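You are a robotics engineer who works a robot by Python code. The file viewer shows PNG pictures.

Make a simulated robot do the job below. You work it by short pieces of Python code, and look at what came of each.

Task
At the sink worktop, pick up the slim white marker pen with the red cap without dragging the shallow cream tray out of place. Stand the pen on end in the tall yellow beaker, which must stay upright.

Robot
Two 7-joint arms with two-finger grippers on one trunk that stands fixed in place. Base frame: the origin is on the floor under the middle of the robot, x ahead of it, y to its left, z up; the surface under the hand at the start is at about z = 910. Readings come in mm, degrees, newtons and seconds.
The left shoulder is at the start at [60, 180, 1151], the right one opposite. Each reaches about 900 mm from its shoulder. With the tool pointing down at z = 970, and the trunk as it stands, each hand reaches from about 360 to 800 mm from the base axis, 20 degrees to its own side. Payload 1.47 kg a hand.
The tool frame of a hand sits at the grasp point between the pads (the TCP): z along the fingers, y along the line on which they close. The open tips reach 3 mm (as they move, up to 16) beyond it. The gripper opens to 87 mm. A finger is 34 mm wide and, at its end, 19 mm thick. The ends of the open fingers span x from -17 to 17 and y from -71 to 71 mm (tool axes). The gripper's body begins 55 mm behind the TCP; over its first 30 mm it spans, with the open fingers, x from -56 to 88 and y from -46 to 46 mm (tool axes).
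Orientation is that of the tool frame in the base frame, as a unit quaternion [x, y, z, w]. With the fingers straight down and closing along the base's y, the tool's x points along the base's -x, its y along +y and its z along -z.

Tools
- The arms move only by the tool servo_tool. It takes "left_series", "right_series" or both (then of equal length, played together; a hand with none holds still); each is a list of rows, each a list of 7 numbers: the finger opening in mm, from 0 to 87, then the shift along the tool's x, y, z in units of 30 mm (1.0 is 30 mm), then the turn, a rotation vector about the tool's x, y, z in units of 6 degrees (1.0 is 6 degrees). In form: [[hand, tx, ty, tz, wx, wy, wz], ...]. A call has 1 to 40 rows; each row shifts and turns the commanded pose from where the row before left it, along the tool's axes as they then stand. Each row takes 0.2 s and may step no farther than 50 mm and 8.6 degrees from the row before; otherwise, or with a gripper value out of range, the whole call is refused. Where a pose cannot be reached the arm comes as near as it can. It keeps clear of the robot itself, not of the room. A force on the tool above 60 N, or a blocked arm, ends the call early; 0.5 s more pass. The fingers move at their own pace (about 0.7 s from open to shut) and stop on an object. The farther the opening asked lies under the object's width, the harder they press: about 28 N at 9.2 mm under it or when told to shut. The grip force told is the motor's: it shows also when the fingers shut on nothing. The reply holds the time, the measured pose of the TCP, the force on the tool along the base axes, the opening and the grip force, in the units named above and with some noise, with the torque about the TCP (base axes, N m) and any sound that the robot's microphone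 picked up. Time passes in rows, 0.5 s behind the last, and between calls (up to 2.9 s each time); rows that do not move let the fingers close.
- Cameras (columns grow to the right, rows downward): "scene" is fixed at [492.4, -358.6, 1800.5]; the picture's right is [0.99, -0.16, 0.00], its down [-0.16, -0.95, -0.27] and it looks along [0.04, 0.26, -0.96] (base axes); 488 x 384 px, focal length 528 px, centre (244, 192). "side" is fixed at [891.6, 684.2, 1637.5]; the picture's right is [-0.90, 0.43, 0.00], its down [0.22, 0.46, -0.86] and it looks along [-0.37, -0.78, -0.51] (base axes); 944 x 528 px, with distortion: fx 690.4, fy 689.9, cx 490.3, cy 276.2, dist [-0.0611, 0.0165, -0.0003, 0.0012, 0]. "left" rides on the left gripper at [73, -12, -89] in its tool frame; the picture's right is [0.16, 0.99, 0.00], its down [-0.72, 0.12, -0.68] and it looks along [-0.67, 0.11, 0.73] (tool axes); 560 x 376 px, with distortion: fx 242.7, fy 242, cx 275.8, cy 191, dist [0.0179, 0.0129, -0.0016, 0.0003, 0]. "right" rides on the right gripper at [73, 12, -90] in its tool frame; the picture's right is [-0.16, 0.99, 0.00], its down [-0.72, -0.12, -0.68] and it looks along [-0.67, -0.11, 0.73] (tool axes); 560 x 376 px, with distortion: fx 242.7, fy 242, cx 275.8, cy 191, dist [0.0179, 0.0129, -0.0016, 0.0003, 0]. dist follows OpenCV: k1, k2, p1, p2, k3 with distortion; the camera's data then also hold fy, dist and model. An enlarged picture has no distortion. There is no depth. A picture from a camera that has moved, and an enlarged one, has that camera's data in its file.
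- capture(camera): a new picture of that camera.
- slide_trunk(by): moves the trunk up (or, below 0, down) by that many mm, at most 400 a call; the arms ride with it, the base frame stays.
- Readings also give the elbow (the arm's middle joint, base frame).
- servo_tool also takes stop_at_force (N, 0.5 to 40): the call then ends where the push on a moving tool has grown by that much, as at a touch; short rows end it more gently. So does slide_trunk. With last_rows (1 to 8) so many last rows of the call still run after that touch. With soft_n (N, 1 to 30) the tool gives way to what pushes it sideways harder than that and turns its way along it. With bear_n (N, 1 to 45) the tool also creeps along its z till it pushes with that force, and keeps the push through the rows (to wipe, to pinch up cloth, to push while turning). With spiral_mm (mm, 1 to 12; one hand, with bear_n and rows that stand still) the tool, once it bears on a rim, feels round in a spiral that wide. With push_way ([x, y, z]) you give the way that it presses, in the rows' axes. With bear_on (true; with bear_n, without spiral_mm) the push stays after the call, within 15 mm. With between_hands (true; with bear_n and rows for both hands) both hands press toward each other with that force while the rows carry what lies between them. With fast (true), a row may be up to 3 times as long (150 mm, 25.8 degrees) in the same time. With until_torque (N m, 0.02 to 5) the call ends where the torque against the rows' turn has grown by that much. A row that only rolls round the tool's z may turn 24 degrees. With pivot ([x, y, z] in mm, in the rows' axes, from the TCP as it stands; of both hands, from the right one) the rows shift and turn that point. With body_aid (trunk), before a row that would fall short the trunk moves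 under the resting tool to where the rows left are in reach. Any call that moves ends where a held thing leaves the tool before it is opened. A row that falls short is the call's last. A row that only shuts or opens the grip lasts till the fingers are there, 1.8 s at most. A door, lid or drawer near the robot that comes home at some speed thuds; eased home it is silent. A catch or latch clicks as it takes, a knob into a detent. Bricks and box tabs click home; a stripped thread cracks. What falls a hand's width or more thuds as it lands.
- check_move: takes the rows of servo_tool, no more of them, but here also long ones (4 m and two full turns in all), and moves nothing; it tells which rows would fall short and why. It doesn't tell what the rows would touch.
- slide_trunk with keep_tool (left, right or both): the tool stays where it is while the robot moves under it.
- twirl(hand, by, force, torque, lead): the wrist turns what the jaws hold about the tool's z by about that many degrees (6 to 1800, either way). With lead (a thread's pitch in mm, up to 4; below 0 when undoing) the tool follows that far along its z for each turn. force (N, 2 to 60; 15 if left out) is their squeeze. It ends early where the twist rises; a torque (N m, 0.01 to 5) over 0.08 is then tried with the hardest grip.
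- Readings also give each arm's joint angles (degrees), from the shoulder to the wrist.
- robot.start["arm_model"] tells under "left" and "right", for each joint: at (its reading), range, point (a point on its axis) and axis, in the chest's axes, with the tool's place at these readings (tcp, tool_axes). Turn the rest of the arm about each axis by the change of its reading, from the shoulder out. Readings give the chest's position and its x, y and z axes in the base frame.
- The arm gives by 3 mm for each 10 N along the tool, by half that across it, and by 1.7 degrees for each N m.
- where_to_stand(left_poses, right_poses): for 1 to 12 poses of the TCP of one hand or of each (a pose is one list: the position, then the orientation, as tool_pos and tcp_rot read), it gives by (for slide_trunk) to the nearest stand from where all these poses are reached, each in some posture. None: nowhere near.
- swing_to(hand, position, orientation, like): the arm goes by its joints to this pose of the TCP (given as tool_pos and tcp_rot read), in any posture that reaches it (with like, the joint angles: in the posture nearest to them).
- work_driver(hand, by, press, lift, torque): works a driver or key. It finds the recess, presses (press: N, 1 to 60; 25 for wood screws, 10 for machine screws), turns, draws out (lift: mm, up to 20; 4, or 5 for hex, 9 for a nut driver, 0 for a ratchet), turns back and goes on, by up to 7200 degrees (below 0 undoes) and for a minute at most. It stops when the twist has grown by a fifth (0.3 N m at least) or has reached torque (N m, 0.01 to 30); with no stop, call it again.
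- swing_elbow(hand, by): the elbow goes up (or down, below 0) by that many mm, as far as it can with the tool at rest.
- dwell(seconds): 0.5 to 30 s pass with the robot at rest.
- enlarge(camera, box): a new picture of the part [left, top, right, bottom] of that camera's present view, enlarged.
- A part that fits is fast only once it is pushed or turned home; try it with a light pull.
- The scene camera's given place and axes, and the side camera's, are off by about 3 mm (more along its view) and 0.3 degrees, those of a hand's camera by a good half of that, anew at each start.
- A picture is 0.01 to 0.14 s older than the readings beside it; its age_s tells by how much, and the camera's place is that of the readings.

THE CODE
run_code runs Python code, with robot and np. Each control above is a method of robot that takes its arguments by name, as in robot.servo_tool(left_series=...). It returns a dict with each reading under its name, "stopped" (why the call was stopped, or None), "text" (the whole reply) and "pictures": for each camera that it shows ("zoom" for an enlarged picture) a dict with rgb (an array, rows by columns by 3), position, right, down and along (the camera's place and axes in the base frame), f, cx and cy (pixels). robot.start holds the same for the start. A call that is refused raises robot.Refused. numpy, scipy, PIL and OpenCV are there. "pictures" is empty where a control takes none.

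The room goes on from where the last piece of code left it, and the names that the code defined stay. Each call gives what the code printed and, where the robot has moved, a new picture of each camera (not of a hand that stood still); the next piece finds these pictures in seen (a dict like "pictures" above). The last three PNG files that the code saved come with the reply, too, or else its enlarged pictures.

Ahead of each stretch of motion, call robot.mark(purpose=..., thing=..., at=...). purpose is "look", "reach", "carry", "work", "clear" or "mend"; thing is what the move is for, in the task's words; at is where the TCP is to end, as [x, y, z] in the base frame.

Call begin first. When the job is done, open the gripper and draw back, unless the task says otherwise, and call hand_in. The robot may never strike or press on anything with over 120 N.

Request:
begin()

```text
The code runs in /workdir/runs/start0.
clock: 0.0
left_tool_pos: [521.7, 42.8, 1155.4]
left_tcp_rot: [0.0, 1.0, 0.001, -0.001]
left_ft_force: [-0.4, 0.2, -1.6]
left_moment: [0.01, 0.02, 0.01]
left_grip_width: 87.0
left_finger_force: 0.1
left_joint angles: [-22.4, 28.5, 0.6, 96.9, -20.9, 64.4, 33.7]
left_elbow: [252.3, 210.1, 1461.9]
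right_tool_pos: [480.6, -396.8, 1224.5]
right_tcp_rot: [0.0, 1.0, 0.0, 0.0]
right_ft_force: [0.7, -0.9, 0.6]
right_moment: [-0.03, -0.03, -0.01]
right_grip_width: 86.6
right_finger_force: 0.0
right_joint angles: [14.0, 9.7, -1.1, 91.3, -19.9, 74.5, -10.5]
right_elbow: [152.8, -325.2, 1473.3]
trunk travel left (down, up): [-150.0, 80.0]
chest position: [30.7, -0.7, 1149.9]
chest axes: [[1.0, 0.0, 0.0], [0.0, 1.0, 0.0], [0.0, 0.0, 1.0]]
at 0 s; pictures: scene, right, left, side
```

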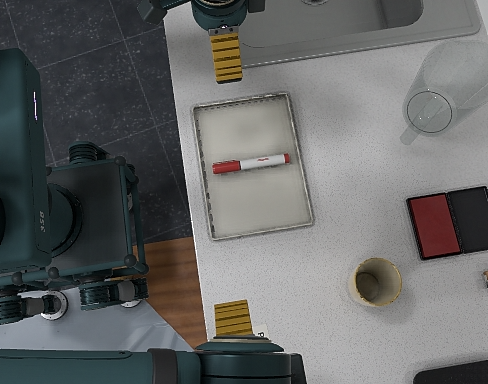

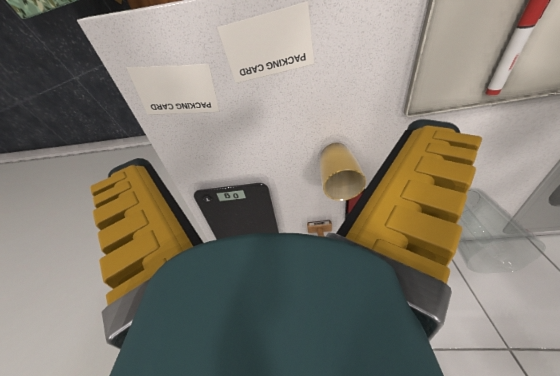

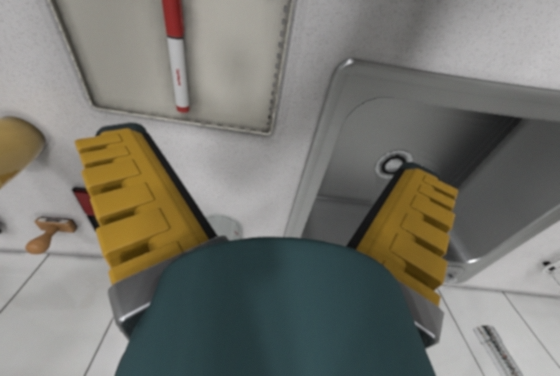

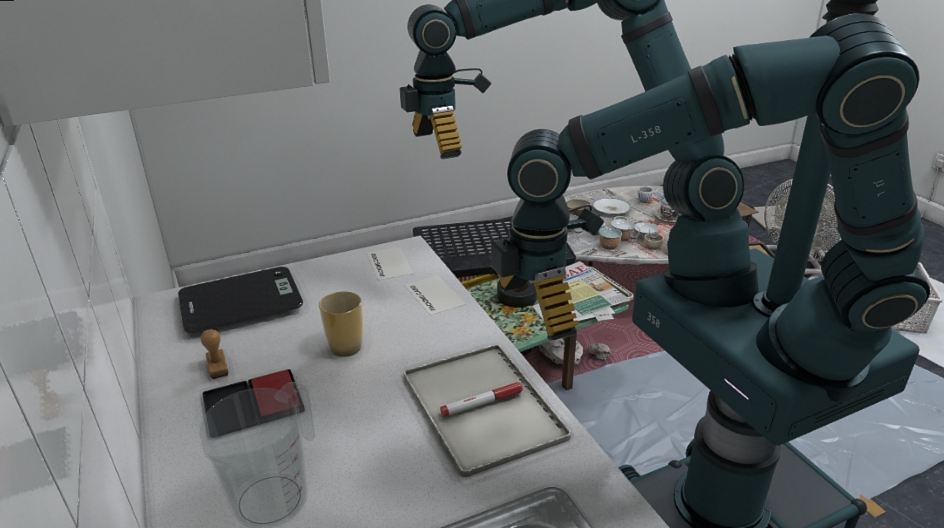

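```python
import numpy as np, cv2
from PIL import Image
print(robot.start.keys())
for k,v in robot.start['pictures'].items():
    print(k,{a:b for a,b in v.items() if a!='rgb'})
print(robot.start['arm_model'])
Z={}
Z['sp']=robot.enlarge(camera='scene',box=[200,125,310,205])['pictures']['zoom']
Z['dp']=robot.enlarge(camera='side',box=[425,360,545,440])['pictures']['zoom']
Z['db']=robot.enlarge(camera='side',box=[290,280,395,365])['pictures']['zoom']
for k,v in Z.items():
    print(k,v['rgb'].shape,{a:b for a,b in v.items() if a!='rgb'})
```

```text
dict_keys(['stopped', 'text', 'clock', 'left_tool_pos', 'left_tcp_rot', 'left_ft_force', 'left_moment', 'left_grip_width', 'left_finger_force', 'left_joint angles', 'left_elbow', 'right_tool_pos', 'right_tcp_rot', 'right_ft_force', 'right_moment', 'right_grip_width', 'right_finger_force', 'right_joint angles', 'right_elbow', 'trunk travel left (down, up)', 'chest position', 'chest axes', 'pictures', 'arm_model'])
scene {'position': array([ 492.4, -358.6, 1800.5]), 'right': array([ 0.987, -0.161,  0.   ]), 'down': array([-0.1552, -0.9511, -0.2671]), 'along': array([ 0.043 ,  0.2637, -0.9637]), 'f': 527.5, 'cx': 244.0, 'cy': 192.0, 'age_s': 0.056}
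right {'position': array([ 407.4, -385.2, 1316. ]), 'right': array([ 1.564e-01,  9.877e-01, -5.000e-04]), 'down': array([ 0.7244, -0.1145,  0.6798]), 'along': array([ 0.6714, -0.1067, -0.7333]), 'f': 242.7, 'cx': 275.8, 'cy': 191.0, 'fy': 242.0, 'dist': array([ 0.0179,  0.0129, -0.0016,  0.0003,  0.    ]), 'model': 'radial', 'age_s': 0.043}
left {'position': array([ 451.9,   32.6, 1244.5]), 'right': array([-1.589e-01,  9.873e-01,  8.000e-04]), 'down': array([0.7253, 0.1163, 0.6785]), 'along': array([ 0.6699,  0.1084, -0.7345]), 'f': 242.7, 'cx': 275.8, 'cy': 191.0, 'fy': 242.0, 'dist': array([ 0.0179,  0.0129, -0.0016,  0.0003,  0.    ]), 'model': 'radial', 'age_s': 0.054}
side {'position': array([ 891.6,  684.2, 1637.5]), 'right': array([-0.9034,  0.4288,  0.    ]), 'down': array([ 0.2189,  0.4612, -0.8598]), 'along': array([-0.3687, -0.7768, -0.5106]), 'f': 690.4, 'cx': 490.3, 'cy': 276.2, 'fy': 689.9, 'dist': array([-0.0611,  0.0165, -0.0003,  0.0012,  0.    ]), 'model': 'radial', 'age_s': 0.056}
{'left': {'at': [-22.43, 28.54, 0.64, 96.87, -20.86, 64.39, 33.72], 'range': [[-129.0, 129.0], [-84.0, 118.0], [-147.0, 147.0], [2.0, 147.0], [-164.0, 164.0], [-115.0, 115.0], [-172.0, 172.0]], 'point': [[30.0, 122.9, -155.6], [30.0, 179.7, 0.0], [78.2, 193.9, 96.9], [221.1, 208.7, 310.7], [321.7, 157.5, 295.6], [492.8, 43.2, 196.4], [492.7, 43.3, 126.4]], 'axis': [[0.0, 0.3429, 0.9394], [0.3815, 0.8683, -0.317], [-0.4417, -0.13, -0.8877], [0.3906, 0.8629, -0.3207], [-0.749, 0.5004, 0.4342], [0.5556, 0.8315, 0.0], [0.0019, -0.0013, 1.0]], 'slides': [False, False, False, False, False, False, False], 'tcp': [492.5, 43.4, 4.0], 'tool_axes': [[-1.0, 0.0005, 0.0019], [0.0005, 1.0, 0.0013], [-0.0019, 0.0013, -1.0]]}, 'right': {'at': [14.0, 9.73, -1.08, 91.27, -19.9, 74.52, -10.45],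 'range': [[-129.0, 129.0], [-84.0, 118.0], [-147.0, 147.0], [2.0, 147.0], [-164.0, 164.0], [-115.0, 115.0], [-172.0, 172.0]], 'point': [[30.0, -122.9, -155.6], [30.0, -179.7, 0.0], [47.9, -220.8, 99.6], [125.4, -323.6, 322.7], [234.3, -356.6, 328.0], [450.8, -396.6, 267.0], [450.8, -396.6, 197.0]], 'axis': [[0.0, 0.3429, -0.9394], [0.2419, 0.9115, 0.3327], [0.164, -0.3764, 0.9119], [0.2599, 0.9082, 0.3281], [0.9478, -0.1748, -0.2669], [0.1814, 0.9834, 0.0], [0.0, 0.0001, -1.0]], 'slides': [False, False, False, False, False, False, False], 'tcp': [450.8, -396.6, 74.6], 'tool_axes': [[-1.0, 0.0, 0.0], [0.0, 1.0, 0.0], [0.0, 0.0001, -1.0]]}}
sp (384, 488, 3) {'position': array([ 492.4, -358.6, 1800.5]), 'right': array([ 0.987, -0.161,  0.   ]), 'down': array([-0.1552, -0.9511, -0.2671]), 'along': array([ 0.043 ,  0.2637, -0.9637]), 'f': 2340.3, 'cx': 195.2, 'cy': 311.8, 'age_s': 0.056}
dp (523, 944, 3) {'position': array([ 891.6,  684.2, 1637.5]), 'right': array([-0.9034,  0.4288,  0.    ]), 'down': array([ 0.2189,  0.4612, -0.8598]), 'along': array([-0.3687, -0.7768, -0.5106]), 'f': 4474.6, 'cx': 507.0, 'cy': -544.1, 'age_s': 0.056}
db (523, 944, 3) {'position': array([ 891.6,  684.2, 1637.5]), 'right': array([-0.9034,  0.4288,  0.    ]), 'down': array([ 0.2189,  0.4612, -0.8598]), 'along': array([-0.3687, -0.7768, -0.5106]), 'f': 4214.6, 'cx': 1379.1, 'cy': -23.5, 'age_s': 0.056}
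at 0 s; pictures: 002_zoom.png, 003_zoom.png, 004_zoom.png
```

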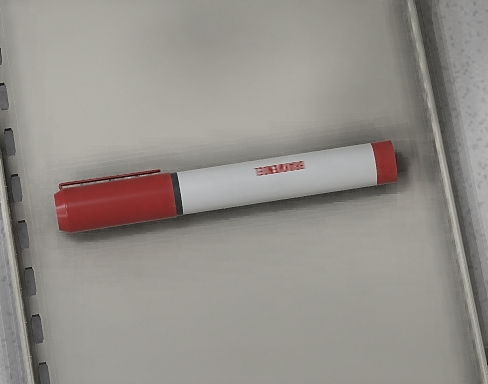

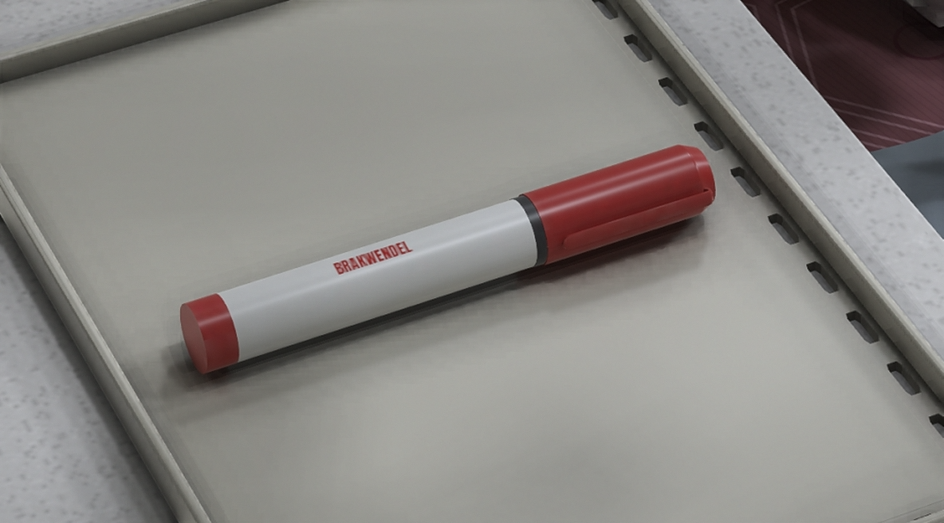

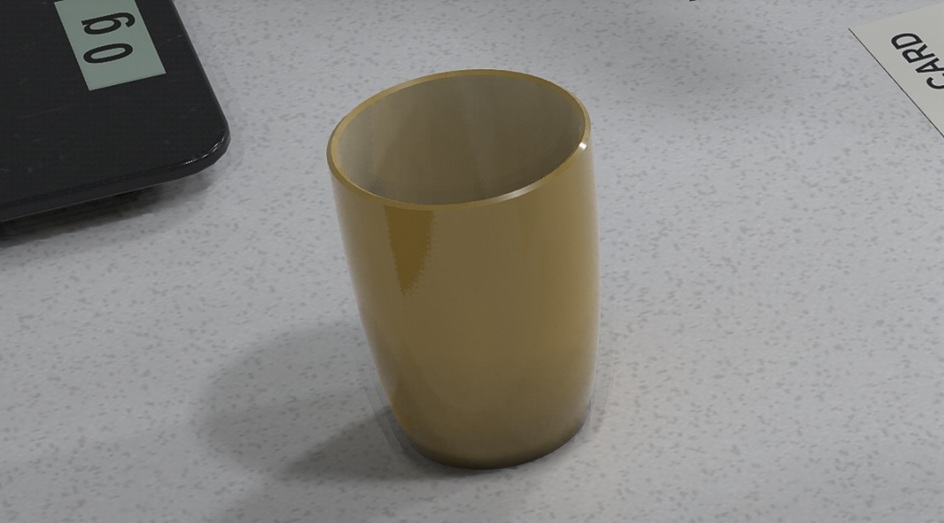

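```python
Z['sb']=robot.enlarge(camera='scene',box=[330,245,425,320])['pictures']['zoom']
Z['st']=robot.enlarge(camera='scene',box=[160,85,360,245])['pictures']['zoom']
Z['dt']=robot.enlarge(camera='side',box=[370,335,620,480])['pictures']['zoom']
for k in ['sb','st','dt']:
    v=Z[k];print(k,v['rgb'].shape,{a:b for a,b in v.items() if a!='rgb'})
```

```text
sb (384, 488, 3) {'position': array([ 492.4, -358.6, 1800.5]), 'right': array([ 0.987, -0.161,  0.   ]), 'down': array([-0.1552, -0.9511, -0.2671]), 'along': array([ 0.043 ,  0.2637, -0.9637]), 'f': 2700.9, 'cx': -439.5, 'cy': -271.4, 'age_s': 0.056}
st (384, 488, 3) {'position': array([ 492.4, -358.6, 1800.5]), 'right': array([ 0.987, -0.161,  0.   ]), 'down': array([-0.1552, -0.9511, -0.2671]), 'along': array([ 0.043 ,  0.2637, -0.9637]), 'f': 1266.0, 'cx': 205.6, 'cy': 256.8, 'age_s': 0.056}
dt (523, 944, 3) {'position': array([ 891.6,  684.2, 1637.5]), 'right': array([-0.9034,  0.4288,  0.    ]), 'down': array([ 0.2189,  0.4612, -0.8598]), 'along': array([-0.3687, -0.7768, -0.5106]), 'f': 2461.0, 'cx': 455.6, 'cy': -209.9, 'age_s': 0.056}
at 0 s; pictures: 005_zoom.png, 006_zoom.png, 007_zoom.png
```

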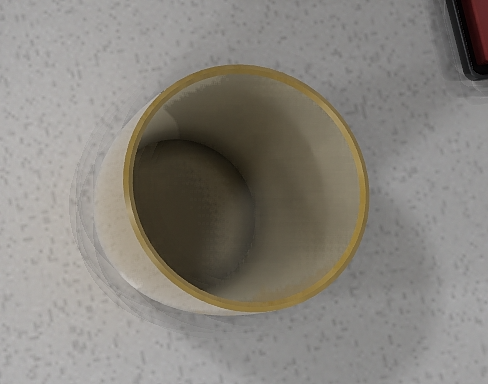

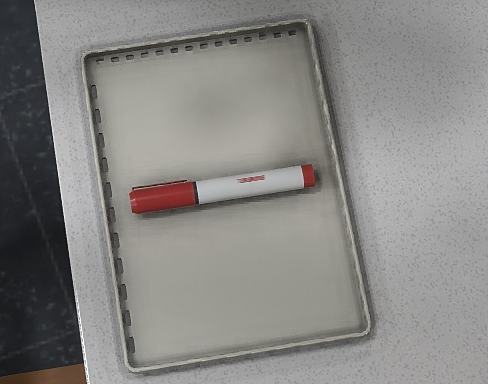

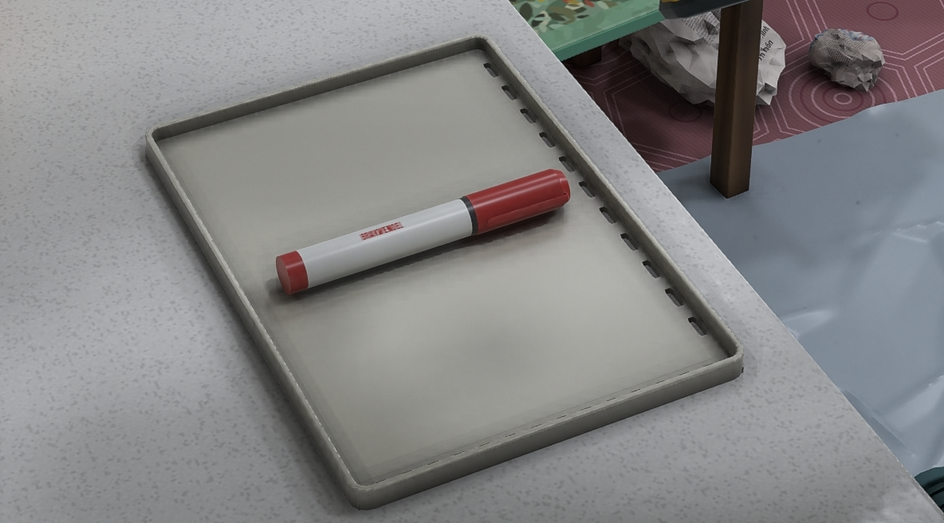

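```python
def ray(c,u,v):
    if 'dist' in c:
        K=np.array([[c['f'],0,c['cx']],[0,c['fy'],c['cy']],[0,0,1]])
        x,y=cv2.undistortPoints(np.array([[[u,v]]],float),K,np.array(c['dist']))[0,0]
    else:
        x,y=(u-c['cx'])/c['f'],(v-c['cy'])/c['f']
    d=c['along']+x*c['right']+y*c['down']
    return np.array(c['position']),d/np.linalg.norm(d)
def tri(*rs):
    A=np.zeros((3,3));b=np.zeros(3)
    for o,d in rs:
        M=np.eye(3)-np.outer(d,d);A+=M;b+=M@o
    p=np.linalg.solve(A,b)
    return p.round(1),[round(float(np.linalg.norm(np.cross(p-o,d))),1) for o,d in rs]
def onz(c,u,v,z):
    o,d=ray(c,u,v);return (o+d*(z-o[2])/d[2]).round(1)
def proj(c,p):
    q=np.array(p)-c['position'];x,y,z=q@c['right'],q@c['down'],q@c['along']
    x/=z;y/=z
    if 'dist' in c:
        k1,k2,p1,p2,k3=c['dist'];r=x*x+y*y;s=1+k1*r+k2*r*r
        x,y=x*s+2*p1*x*y+p2*(r+2*x*x),y*s+p1*(r+2*y*y)+2*p2*x*y
        return np.array([c['f']*x+c['cx'],c['fy']*y+c['cy']])
    return np.array([c['f']*x+c['cx'],c['f']*y+c['cy']])
print('tail',tri(ray(Z['sp'],394,161),ray(Z['dp'],194,339)))
print('cap end',tri(ray(Z['sp'],56,212),ray(Z['dp'],702,177)))
print('band',tri(ray(Z['sp'],178,194),ray(Z['dp'],527,231)))
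for a,b in [((83,52),(741,353)),((307,21),(358,490)),((370,333),(149,134)),((130,372),(483,37))]:
    print('tray',tri(ray(Z['st'],*a),ray(Z['dt'],*b)))
print('rim centre',tri(ray(Z['sb'],246,188),ray(Z['db'],459,139)))
from scipy.optimize import least_squares
rs=[(123,188),(369,190),(240,65),(255,312),(160,97),(335,105),(333,277),(155,268)]
rd=[(327,155),(591,125),(480,69),(440,210),(380,89),(560,86),(540,187),(360,195)]
def res(p):
    return [np.linalg.norm(onz_(Z['sb'],*q,p[2])[:2]-p[:2])-p[3] for q in rs]+[np.linalg.norm(onz_(Z['db'],*q,p[2])[:2]-p[:2])-p[3] for q in rd]
def onz_(c,u,v,z):
    o,d=ray(c,u,v);return (o+d*(z-o[2])/d[2])
r=least_squares(res,[710,-330,1010,36]);print(r.x,r.fun.round(1))
for q in [(400,425),(480,468),(588,415)]: print(onz(Z['db'],*q,910))
print(onz(Z['sb'],180,215,914))
for z in (918,921,924):
    print(z,onz(Z['sp'],394,161,z),onz(Z['sp'],56,212,z),onz(Z['dp'],194,339,z),onz(Z['dp'],702,177,z))
L=robot.start['pictures']['left'];R=robot.start['pictures']['right']
print('tail',tri(ray(Z['sp'],394,161),ray(Z['dp'],194,339),ray(L,183,110),ray(R,493,92)))
print('beaker',tri(ray(Z['sb'],246,188),ray(Z['db'],459,139),ray(R,344,185)))
```

```text
tail (array([617.6, -69.1, 922.3]), [1.9, 1.9])
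cap end (array([482.7, -68.8, 923. ]), [1.4, 1.4])
band (array([530.8, -69.1, 923.2]), [1.9, 1.9])
tray (array([464.9,  55.3, 922.3]), [1.4, 1.4])
tray (array([636.2,  54.2, 920.3]), [1.7, 1.7])
tray (array([ 636.1, -190.7,  917.7]), [2.2, 2.2])
tray (array([ 463.6, -191. ,  918.2]), [2.1, 2.1])
rim centre (array([ 702.4, -310.1, 1003.8]), [0.9, 0.9])
[ 702.40577756 -309.73756537 1004.37962026   35.92028376] [-0.8  0.8 -0.4  0.1 -1.4  1.3 -0.3 -0.  -1.1  1.  -0.2  0.1  0.2  0.2
  1.1 -0.7]
[ 727.8 -315.5  910. ]
[ 712.4 -285.8  910. ]
[ 677.8 -297.   910. ]
[ 703.9 -310.   914. ]
918 [620.  -68.3 918. ] [484.  -67.8 918. ] [614.2 -72.8 918. ] [478.4 -73.7 918. ]
921 [619.6 -69.3 921. ] [484.  -68.8 921. ] [615.3 -69.7 921. ] [480.1 -70.5 921. ]
924 [619.1 -70.3 924. ] [484.  -69.7 924. ] [616.5 -66.5 924. ] [481.9 -67.4 924. ]
tail (array([616.2, -69.8, 920.5]), [3.4, 1.0, 0.9, 3.2])
beaker (array([ 701.9, -311.5, 1001.7]), [2.2, 1.0, 1.9])
at 0 s; pictures: none, as the robot has not moved
```

```python
from scipy.spatial.transform import Rotation as Rot, Slerp
S=robot.start['pictures']['scene'];D=robot.start['pictures']['side']
print('jug base',tri(ray(S,430,112),ray(D,270,500)))
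print('jug rim',tri(ray(S,462,75),ray(D,250,415)))
print('edge',onz(S,195,250,910),onz(S,165,30,910))
R0=Rot.from_quat([0,1,0,0])
def ori(a,yaw=0):  # a>0: fingers point forward and down
    return Rot.from_euler('z',yaw,degrees=True)*Rot.from_euler('y',-a,degrees=True)*R0
print(ori(-30).as_matrix().round(2),ori(60).as_matrix().round(2))
def rows_from(p,R,poses,grips):
    out=[]
    for (q,Q),g in zip(poses,grips):
        t=R.inv().apply(q-p)/30;w=(R.inv()*Q).as_rotvec(degrees=True)/6
        out.append([float(g),*map(float,t),*map(float,w)]);p,R=q,Q
    return out
p0=np.array(robot.start['right_tool_pos']);Rs=Rot.from_quat(robot.start['right_tcp_rot'])
for a in (-25,-30,-35):
  for yaw in (0,-15):
    G=np.array([603,-69,937.]);Rg=ori(a)
    ps=[(G-60*Rg.apply([0,0,1]),Rg),(G,Rg),(G+[0,0,80],Rg),(np.array([690,-310,1160.]),ori(a+90,yaw)),(np.array([690,-310,1035.]),ori(a+90,yaw))]
    r=robot.check_move(right_series=rows_from(p0,Rs,ps,[45]*5));print(a,yaw,r['text'])
Z['sj']=robot.enlarge(camera='scene',box=[368,30,488,160])['pictures']['zoom']
Z['rf']=robot.enlarge(camera='side',box=[380,60,510,170])['pictures']['zoom']
Z['lf']=robot.enlarge(camera='side',box=[470,220,620,350])['pictures']['zoom']
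```

```text
jug base (array([890. , -18.9, 908.9]), [2.7, 2.7])
jug rim (array([ 888.5,  -23. , 1057.6]), [2.4, 2.4])
edge [ 433.4 -202.5  910. ] [434.7 227.1 910. ]
[[-0.87  0.   -0.5 ]
 [ 0.    1.    0.  ]
 [ 0.5   0.   -0.87]] [[-0.5   0.    0.87]
 [ 0.    1.    0.  ]
 [-0.87  0.   -0.5 ]]
-25 0 every row is in reach
-25 -15 every row is in reach
-30 0 every row is in reach
-30 -15 every row is in reach
-35 0 every row is in reach
-35 -15 every row is in reach
at 0 s; pictures: scene, side, 014_zoom.png, 015_zoom.png, 016_zoom.png
```

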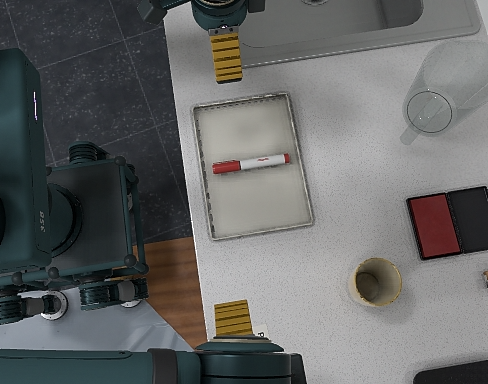

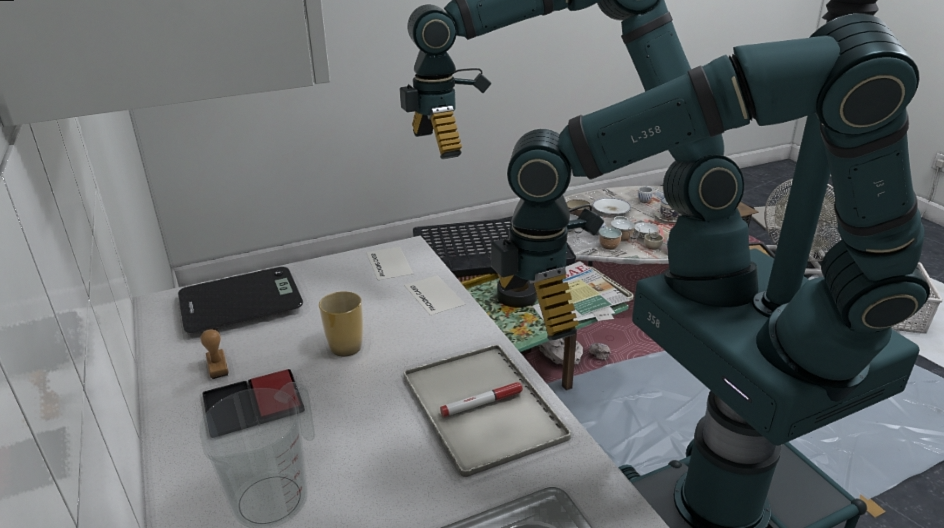

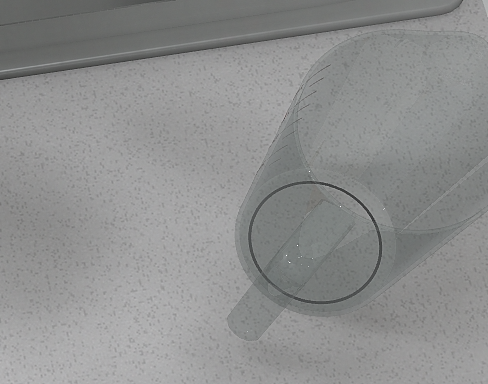

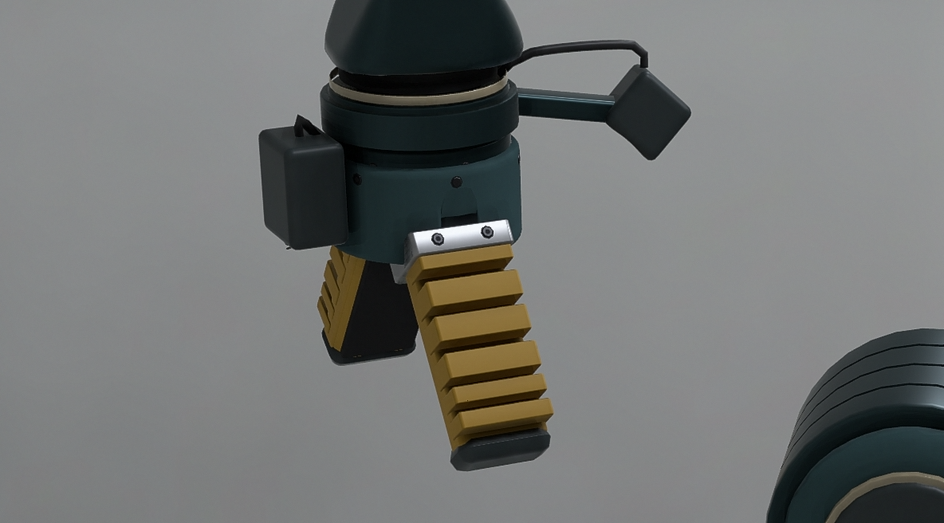

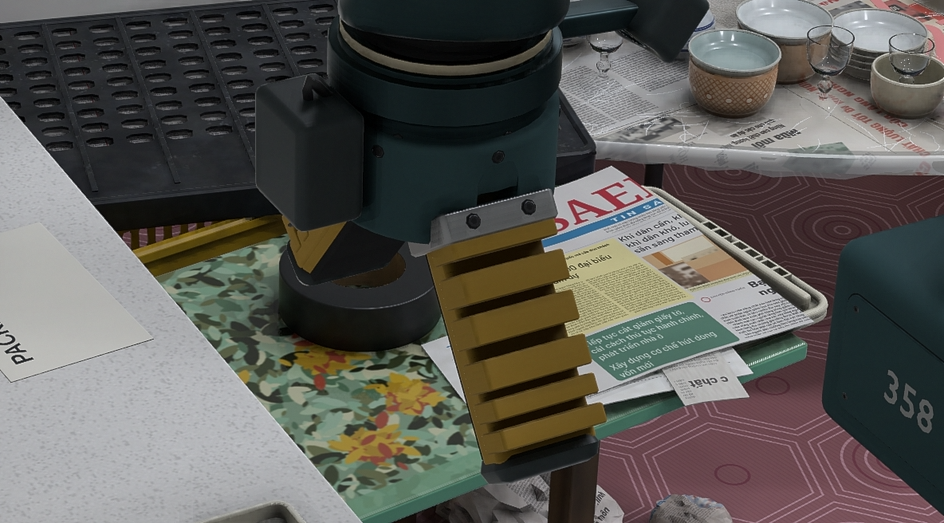

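```python
def bez(P,n,ease=True):
    P=np.array(P,float);t=np.linspace(0,1,600)
    from math import comb
    k=len(P)-1
    C=sum(comb(k,i)*((1-t)**(k-i)*t**i)[:,None]*P[i] for i in range(k+1))
    s=np.r_[0,np.cumsum(np.linalg.norm(np.diff(C,axis=0),axis=1))];s/=s[-1]
    u=np.arange(1,n+1)/n
    if ease:u=u*u*(3-2*u)
    return np.c_[[np.interp(u,s,C[:,j]) for j in range(3)]].T,u
def show(r):
    print(r['text'])
A=-25;Rg=ori(A);zt=Rg.apply([0,0,1])
G=np.array([603,-69.3,936.]);PRE=G-50*zt
pts,u=bez([p0,p0+[60,130,-45],PRE-90*zt,PRE],17)
sl=Slerp([0,1],Rot.concatenate([Rs,Rg]))
poses=[(q,sl(min(1,s/0.9))) for q,s in zip(pts,u)]
grips=[87-(87-42)*min(1,s/0.8) for s in u]
rows=rows_from(p0,Rs,poses,grips)
print(np.abs(np.array(rows))[:,1:].max(0),max(np.linalg.norm(x[1:4])*30 for x in rows))
c=robot.check_move(right_series=rows);print(c['text'])
if 'every row is in reach' in c['text']:
    robot.mark(purpose='reach',thing='slim white marker pen with the red cap',at=[float(x) for x in G])
    r=robot.servo_tool(right_series=rows);show(r)
    cmd=(PRE.copy(),Rg)
```

```text
[0.6641441  1.03693488 0.62209853 0.         0.40802557 0.        ] 39.943140952398856
every row is in reach
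clock: 3.8
left_tool_pos: [521.8, 42.8, 1155.3]
left_tcp_rot: [0.0, 1.0, 0.001, -0.001]
left_ft_force: [0.1, -0.9, 0.2]
left_moment: [0.0, 0.03, 0.03]
left_grip_width: 87.0
left_finger_force: 0.1
left_joint angles: [-22.4, 28.5, 0.6, 96.9, -20.9, 64.4, 33.7]
left_elbow: [252.3, 210.1, 1461.9]
right_tool_pos: [624.8, -69.2, 980.8]
right_tcp_rot: [-0.001, 0.976, 0.001, -0.216]
right_ft_force: [-0.6, 0.2, -0.3]
right_moment: [0.0, 0.02, -0.03]
right_grip_width: 44.4
right_finger_force: 4.3
right_joint angles: [-7.8, 66.5, 3.4, 55.2, -16.6, 87.5, 19.4]
right_elbow: [404.6, -172.3, 1272.3]
right joints allow a turn about the tool's z of: [170.0, -210.0]
trunk travel left (down, up): [-150.0, 80.0]
chest position: [30.8, -0.7, 1149.9]
chest axes: [[1.0, 0.0, -0.0001], [0.0, 1.0, 0.0], [0.0001, 0.0, 1.0]]
at 4 s; pictures: scene, right, side
```

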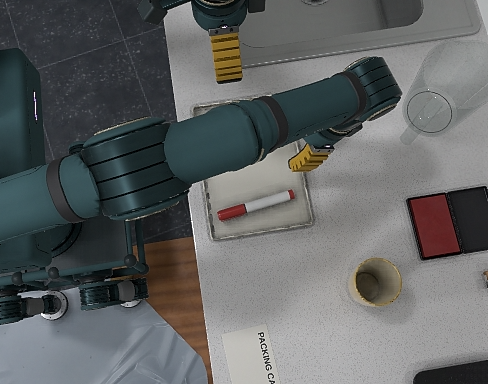

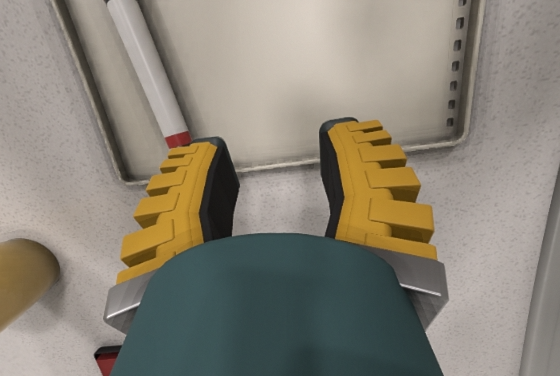

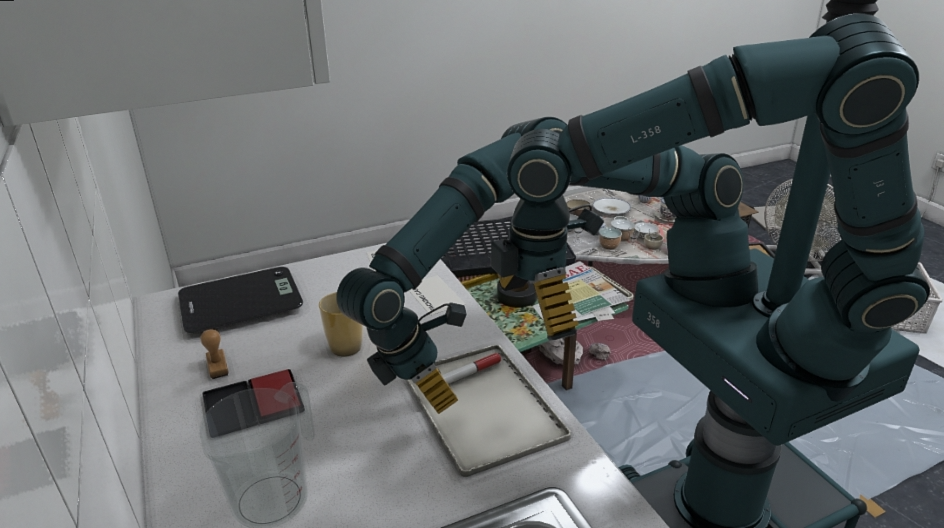

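```python
prev=dict(seen)
r1=robot.capture(camera='right');print(r1['text'][:40]);H=r1['pictures']['right']
print({a:b for a,b in H.items() if a!='rgb'})
Z['sp2']=robot.enlarge(camera='scene',box=[200,165,320,250])['pictures']['zoom']
Z['dp2']=robot.enlarge(camera='side',box=[400,335,520,415])['pictures']['zoom']
Z['hp2']=robot.enlarge(camera='right',box=[40,0,320,190])['pictures']['zoom']
for k in ['sp2','dp2','hp2']:
    v=Z[k];print(k,v['rgb'].shape,{a:b for a,b in v.items() if a!='rgb'})
```

```text
taken
{'position': array([ 595.8,  -56.4, 1095. ]), 'right': array([ 0.1435,  0.9875, -0.0655]), 'down': array([ 0.9429, -0.1164,  0.3122]), 'along': array([ 0.3007, -0.1066, -0.9478]), 'f': 242.7, 'cx': 275.8, 'cy': 191.0, 'fy': 242.0, 'dist': array([ 0.0179,  0.0129, -0.0016,  0.0003,  0.    ]), 'model': 'radial', 'age_s': 0.043}
sp2 (384, 488, 3) {'position': array([ 492.4, -358.6, 1800.5]), 'right': array([ 0.987, -0.161,  0.   ]), 'down': array([-0.1552, -0.9511, -0.2671]), 'along': array([ 0.043 ,  0.2637, -0.9637]), 'f': 2145.2, 'cx': 178.9, 'cy': 129.0, 'age_s': 0.057}
dp2 (523, 944, 3) {'position': array([ 891.6,  684.2, 1637.5]), 'right': array([-0.9034,  0.4288,  0.    ]), 'down': array([ 0.2189,  0.4612, -0.8598]), 'along': array([-0.3687, -0.7768, -0.5106]), 'f': 4479.5, 'cx': 669.6, 'cy': -382.0, 'age_s': 0.056}
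hp2 (375, 560, 3) {'position': array([ 595.8,  -56.4, 1095. ]), 'right': array([ 0.1435,  0.9875, -0.0655]), 'down': array([ 0.9429, -0.1164,  0.3122]), 'along': array([ 0.3007, -0.1066, -0.9478]), 'f': 487.1, 'cx': 466.3, 'cy': 376.6, 'age_s': 0.043}
at 5 s; pictures: 022_zoom.png, 023_zoom.png, 024_zoom.png
```

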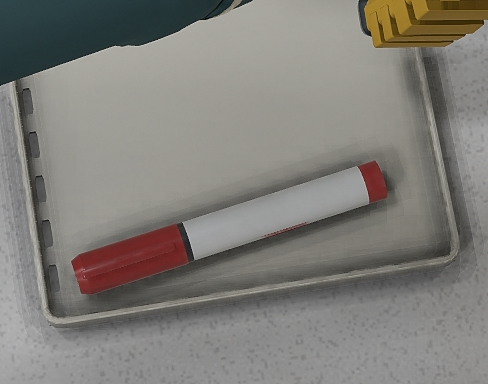

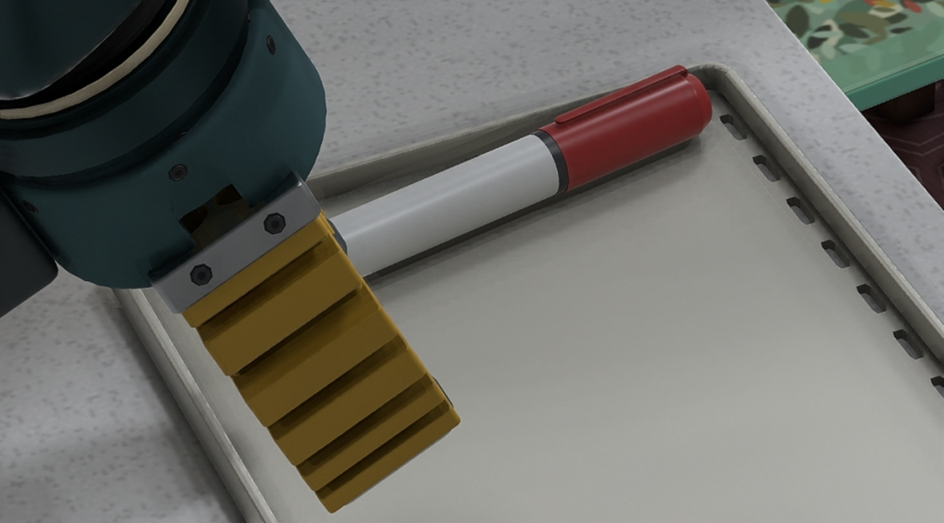

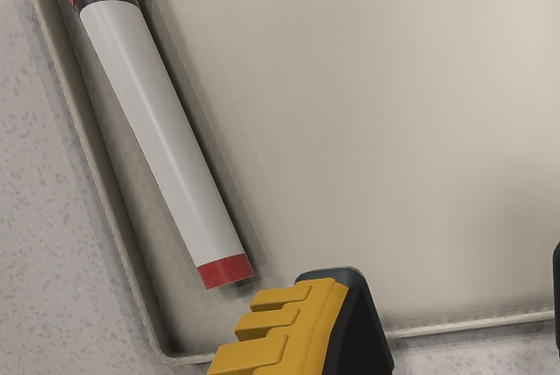

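```python
def penfit(c,z=921.5):
    im=c['rgb'].astype(int)
    m=((im[...,0]>1.7*im[...,1])&(im[...,0]>1.7*im[...,2])&(im[...,0]>70)).astype(np.uint8)
    n,lab,st,ce=cv2.connectedComponentsWithStats(m)
    o=[i for i in np.argsort(-st[:,4]) if i>0][:2]
    return [(int(st[i,4]),onz(c,*ce[i],z+3)) for i in o]
print(penfit(Z['sp']),penfit(Z['sp2']))
for i in range(3):
    r=robot.dwell(seconds=1.0)
    c=robot.enlarge(camera='scene',box=[200,165,320,250])['pictures']['zoom']
    print(r['clock'],penfit(c))
```

```text
[(5116, array([507.6, -69.7, 924.5])), (816, array([615.4, -70.2, 924.5]))] [(4485, array([ 502.2, -171.3,  924.5])), (702, array([ 608.7, -154.5,  924.5]))]
5.6 [(4479, array([ 502.2, -171.2,  924.5])), (701, array([ 608.7, -154.4,  924.5]))]
6.6 [(4480, array([ 502.2, -171.2,  924.5])), (700, array([ 608.7, -154.4,  924.5]))]
7.6 [(4479, array([ 502.2, -171.2,  924.5])), (704, array([ 608.7, -154.5,  924.5]))]
at 8 s; pictures: scene, side, 026_zoom.png, 028_zoom.png, 030_zoom.png
```

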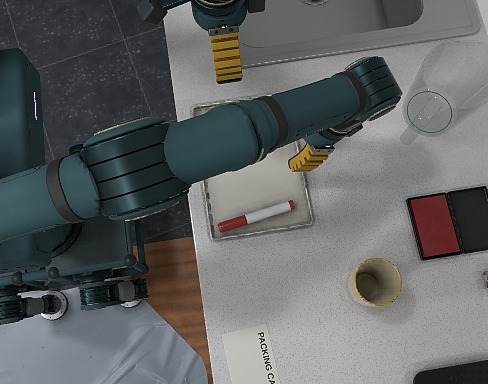

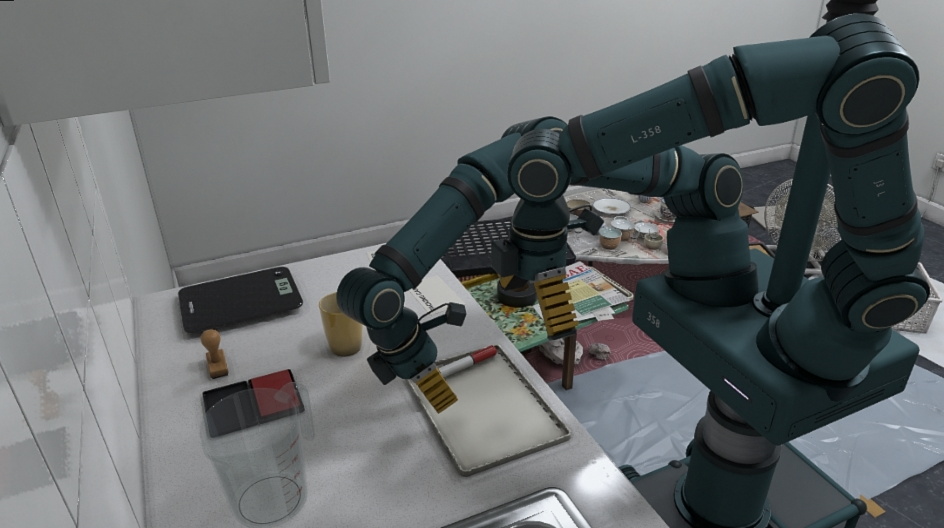

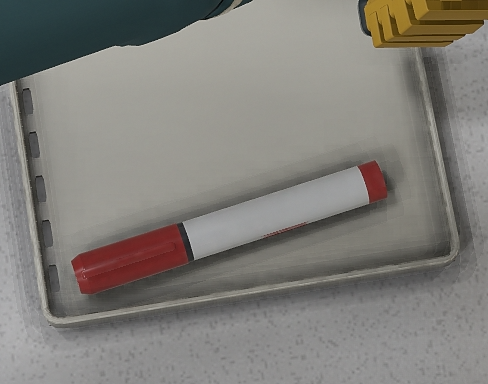

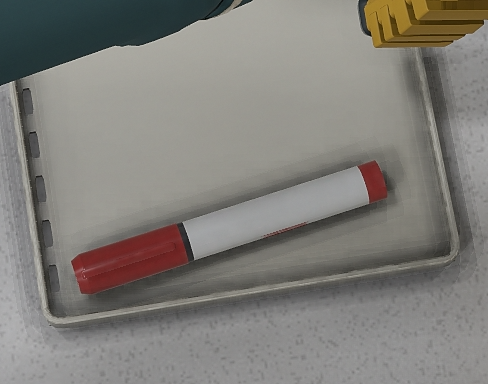

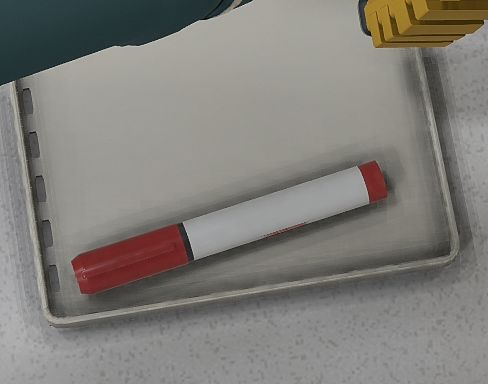

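```python
Z['h1']=robot.enlarge(camera='right',box=[85,95,235,195])['pictures']['zoom']
Z['h2']=robot.enlarge(camera='right',box=[170,85,410,245])['pictures']['zoom']
Z['s3']=robot.enlarge(camera='scene',box=[255,170,335,235])['pictures']['zoom']
for k in ['h1','h2','s3']:
    v=Z[k];print(k,v['rgb'].shape,{a:b for a,b in v.items() if a!='rgb'})
print(r['text'])
```

```text
h1 (375, 560, 3) {'position': array([ 595.7,  -56.4, 1095. ]), 'right': array([ 0.1435,  0.9875, -0.0655]), 'down': array([ 0.9429, -0.1164,  0.3121]), 'along': array([ 0.3006, -0.1066, -0.9478]), 'f': 911.7, 'cx': 709.4, 'cy': 359.5, 'age_s': 0.056}
h2 (375, 560, 3) {'position': array([ 595.7,  -56.4, 1095. ]), 'right': array([ 0.1435,  0.9875, -0.0655]), 'down': array([ 0.9429, -0.1164,  0.3121]), 'along': array([ 0.3006, -0.1066, -0.9478]), 'f': 569.8, 'cx': 247.3, 'cy': 248.1, 'age_s': 0.056}
s3 (384, 488, 3) {'position': array([ 492.4, -358.6, 1800.5]), 'right': array([ 0.987, -0.161,  0.   ]), 'down': array([-0.1552, -0.9511, -0.2671]), 'along': array([ 0.043 ,  0.2637, -0.9637]), 'f': 3116.4, 'cx': -57.3, 'cy': 130.0, 'age_s': 0.036}
clock: 7.6
left_tool_pos: [521.6, 42.8, 1155.4]
left_tcp_rot: [0.0, 1.0, 0.001, -0.001]
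left_ft_force: [1.2, 0.1, -0.3]
left_mean force: [-0.1, 0.08, -0.12]
left_moment: [0.0, -0.02, -0.01]
left_grip_width: 87.0
left_finger_force: 0.1
left_joint angles: [-22.4, 28.5, 0.6, 96.9, -20.9, 64.4, 33.7]
left_elbow: [252.3, 210.1, 1461.9]
right_tool_pos: [624.6, -68.2, 981.7]
right_tcp_rot: [-0.001, 0.976, 0.001, -0.216]
right_ft_force: [-0.1, 0.4, 0.3]
right_mean force: [-0.01, 0.05, 0.42]
right_moment: [0.01, 0.01, 0.01]
right_grip_width: 44.4
right_finger_force: 4.4
right_joint angles: [-7.8, 66.5, 3.4, 55.2, -16.6, 87.5, 19.4]
right_elbow: [404.6, -172.3, 1272.3]
trunk travel left (down, up): [-150.0, 80.0]
chest position: [30.7, -0.7, 1149.9]
chest axes: [[1.0, 0.0, 0.0], [0.0, 1.0, 0.0], [0.0, 0.0, 1.0]]
at 8 s; pictures: 032_zoom.png, 033_zoom.png, 034_zoom.png
```

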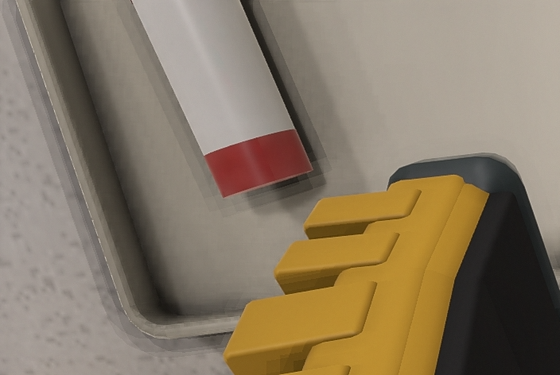

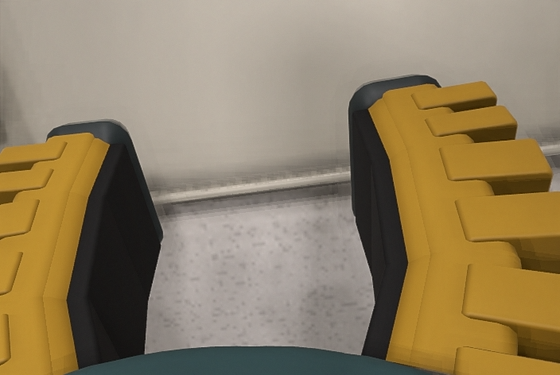

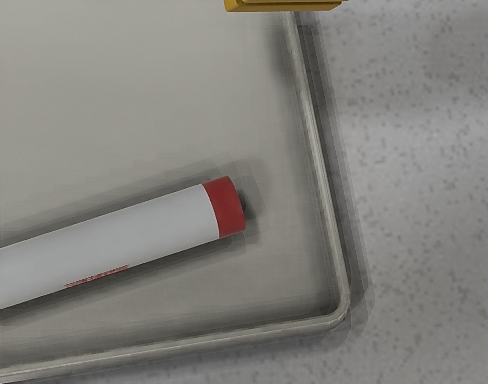

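```python
h1,h2,s3=Z['h1'],Z['h2'],Z['s3']
pn=np.array([624.7,-68.8,981.3]);Rn=Rot.from_quat(r['right_tcp_rot'])
def intool(c,u,v,x):
    o,d=ray(c,u,v);o=Rn.inv().apply(o-pn);d=Rn.inv().apply(d)
    return (o+d*(x-o[0])/d[0]).round(1)
print('cam in tool',Rn.inv().apply(h2['position']-pn))
for n,q,x in [('L tip outer',(50,130),17),('L tip inner',(122,122),17),('L tip mid',(90,120),17),('L far inner',(162,238),-17),('R tip inner',(357,88),17),('R tip outer',(436,78),17),('R tip mid',(400,76),17),('R far',(354,212),-17),('R rib',(488,83),17),('R rib',(497,98),17),('R rib2',(510,108),17),('R rib3',(537,141),17),('R pad',(368,110),17),('R pad',(390,160),17),('R pad',(407,262),17),('L pad',(110,145),17),('L pad',(90,195),17),('L pad',(68,298),17)]:
    print(n,intool(h2,*q,x))
print('tail centre',tri(ray(h1,268,184),ray(s3,238,203)))
print('tray corner top',tri(ray(h1,142,326),ray(s3,340,317)))
for z in (919,921,923):
    a,b=onz(h1,223,197,z),onz(h1,313,171,z)
    a2,b2=onz(Z['hp2'],80,12,z),onz(Z['hp2'],140,3,z)
    print(z,'hand: tail',a,b,np.linalg.norm(a-b).round(1),'band',a2,b2,np.linalg.norm(a2-b2).round(1), 'len',np.linalg.norm((a+b)/2-(a2+b2)/2).round(1))
    a,b=onz(s3,228,176,z),onz(s3,243,230,z)
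    a2,b2=onz(Z['sp2'],183,222,z),onz(Z['sp2'],194,260,z)
    print('  scene: tail',a,b,np.linalg.norm(a-b).round(1),'band',a2,b2,np.linalg.norm(a2-b2).round(1),'len',np.linalg.norm((a+b)/2-(a2+b2)/2).round(1), 'capend',onz(Z['sp2'],77,276,z))
for z in (918,920,922):
    print('rim in/out hand',z,onz(h1,30,0,z),onz(h1,17,0,z),onz(h1,135,295,z),onz(h1,120,300,z),onz(h1,200,324,z),onz(h1,200,336,z))
    print('rim scene',onz(s3,150,347,z),onz(s3,150,356,z),onz(s3,320,200,z))
for z in (911,913,915): print('floor edge',z,onz(h1,58,0,z),onz(h1,150,270,z))
# tray width check of the hand camera's height
for z in (917,920,923):
    print(z,'hand corners',onz(H,123,182,z),onz(H,466,141,z))
print('cap side',tri(ray(Z['sp2'],77,276),ray(Z['dp2'],701,96)))
print('band 3',tri(ray(Z['sp2'],188,241),ray(Z['dp2'],547,164),ray(Z['hp2'],110,7)))
```

```text
cam in tool [ 74.23831595  12.71533274 -90.82644306]
L tip outer [ 17.  -39.6  16.2]
L tip inner [ 17.  -23.3  15.1]
L tip mid [ 17. -31.  18.]
L far inner [-17.  -23.9  16. ]
R tip inner [17.  25.7 14.9]
R tip outer [17.  41.1 14.3]
R tip mid [17.  34.7 17.3]
R far [-17.   24.2  17. ]
R rib [17.  49.6  9.5]
R rib [17.  49.4  3.7]
R rib2 [17.  50.4 -0.2]
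R rib3 [ 17.   51.1 -11.1]
R pad [17.  26.5  5.9]
R pad [ 17.   27.6 -11. ]
R pad [ 17.   25.5 -35.1]
L pad [ 17.  -24.4   6.5]
L pad [ 17.  -25.2  -9.6]
L pad [ 17.  -23.2 -34.6]
tail centre (array([ 608.2, -154.4,  926. ]), [4.0, 4.0])
tray corner top (array([ 632.2, -191.9,  921.8]), [3.2, 3.2])
919 hand: tail [ 605.9 -167.7  919. ] [ 603.4 -148.   919. ] 19.9 band [ 515.  -181.5  919. ] [ 516.  -160.9  919. ] 20.6 len 90.1
  scene: tail [ 611.8 -144.6  919. ] [ 613.1 -161.3  919. ] 16.8 band [ 526.9 -157.8  919. ] [ 528.8 -174.7  919. ] 17.0 len 85.6 capend [ 479.4 -173.5  919. ]
921 hand: tail [ 605.8 -166.5  921. ] [ 603.4 -146.9  921. ] 19.7 band [ 515.9 -180.   921. ] [ 516.9 -159.7  921. ] 20.3 len 89.2
  scene: tail [ 611.5 -145.1  921. ] [ 612.8 -161.7  921. ] 16.7 band [ 526.8 -158.3  921. ] [ 528.7 -175.1  921. ] 16.9 len 85.4 capend [ 479.4 -173.9  921. ]
923 hand: tail [ 605.6 -165.2  923. ] [ 603.3 -145.9  923. ] 19.4 band [ 516.8 -178.6  923. ] [ 517.8 -158.5  923. ] 20.1 len 88.1
  scene: tail [ 611.3 -145.6  923. ] [ 612.6 -162.2  923. ] 16.7 band [ 526.7 -158.7  923. ] [ 528.6 -175.5  923. ] 16.9 len 85.3 capend [ 479.4 -174.4  923. ]
rim in/out hand 918 [ 564.8 -194.4  918. ] [ 564.5 -196.9  918. ] [ 623.  -193.7  918. ] [ 623.7 -197.4  918. ] [ 630.9 -181.7  918. ] [ 633.5 -182.6  918. ]
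rim scene [ 580.3 -190.8  918. ] [ 579.8 -193.4  918. ] [ 637.1 -155.8  918. ]
rim in/out hand 920 [ 565.2 -192.8  920. ] [ 564.8 -195.3  920. ] [ 622.7 -192.2  920. ] [ 623.4 -195.8  920. ] [ 630.5 -180.3  920. ] [ 633.  -181.2  920. ]
rim scene [ 580.1 -191.2  920. ] [ 579.6 -193.8  920. ] [ 636.8 -156.3  920. ]
rim in/out hand 922 [ 565.5 -191.2  922. ] [ 565.2 -193.7  922. ] [ 622.4 -190.6  922. ] [ 623.  -194.2  922. ] [ 630.1 -178.9  922. ] [ 632.6 -179.7  922. ]
rim scene [ 579.9 -191.6  922. ] [ 579.4 -194.2  922. ] [ 636.5 -156.7  922. ]
floor edge 911 [ 564.5 -194.1  911. ] [ 619.2 -193.9  911. ]
floor edge 913 [ 564.8 -192.6  913. ] [ 619.  -192.4  913. ]
floor edge 915 [ 565.2 -191.1  915. ] [ 618.7 -190.9  915. ]
917 hand corners [ 630.1 -195.7  917. ] [632.8  57.2 917. ]
920 hand corners [ 629.5 -193.4  920. ] [632.2  55.3 920. ]
923 hand corners [ 628.9 -191.1  923. ] [631.6  53.4 923. ]
cap side (array([ 477.5, -173.9,  924.6]), [2.1, 2.1])
band 3 (array([ 523.4, -166.1,  925.5]), [4.3, 2.0, 4.6])
at 8 s; pictures: none, as the robot has not moved
```

```python
A=-20;YAW=8.7;Rg=ori(A,YAW);zt=Rg.apply([0,0,1])
ax=np.array([np.cos(np.radians(YAW)),np.sin(np.radians(YAW)),0])
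G=np.array([606,-155.5,937.])-15*ax
PRE2=G-32*zt
p,R_=cmd
pts,u=bez([p,p+[-5,-35,0],PRE2-14*zt+[0,12,0],PRE2],7)
sl=Slerp([0,1],Rot.concatenate([R_,Rg]))
rows=rows_from(p,R_,[(q,sl(s)) for q,s in zip(pts,u)],[28]*7)
c=robot.check_move(right_series=rows);print(c['text'],PRE2)
if 'every row is in reach' in c['text']:
    robot.mark(purpose='reach',thing='slim white marker pen with the red cap',at=[float(x) for x in G])
    r=robot.servo_tool(right_series=rows);show(r)
    cmd=(PRE2.copy(),Rg)
```

```text
every row is in reach [ 601.99130596 -156.11341639  967.07016387]
clock: 9.4
left_tool_pos: [521.8, 42.8, 1155.3]
left_tcp_rot: [0.0, 1.0, 0.001, -0.001]
left_ft_force: [0.7, 0.6, 0.1]
left_moment: [0.0, 0.02, -0.02]
left_grip_width: 87.0
left_finger_force: 0.0
left_joint angles: [-22.4, 28.5, 0.6, 96.9, -20.9, 64.4, 33.7]
left_elbow: [252.3, 210.1, 1461.9]
right_tool_pos: [601.9, -157.1, 967.3]
right_tcp_rot: [-0.077, 0.982, -0.013, -0.173]
right_ft_force: [0.0, 0.7, -0.4]
right_moment: [-0.02, 0.01, -0.01]
right_grip_width: 29.9
right_finger_force: 4.9
right_joint angles: [-1.8, 56.5, 1.7, 72.8, -22.9, 74.6, 8.6]
right_elbow: [385.0, -231.7, 1318.8]
right joints allow a turn about the tool's z of: [200.0, -200.0]
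trunk travel left (down, up): [-150.0, 80.0]
chest position: [30.8, -0.7, 1149.9]
chest axes: [[1.0, 0.0, -0.0001], [0.0, 1.0, 0.0], [0.0001, 0.0, 1.0]]
at 9 s; pictures: scene, right, side
```

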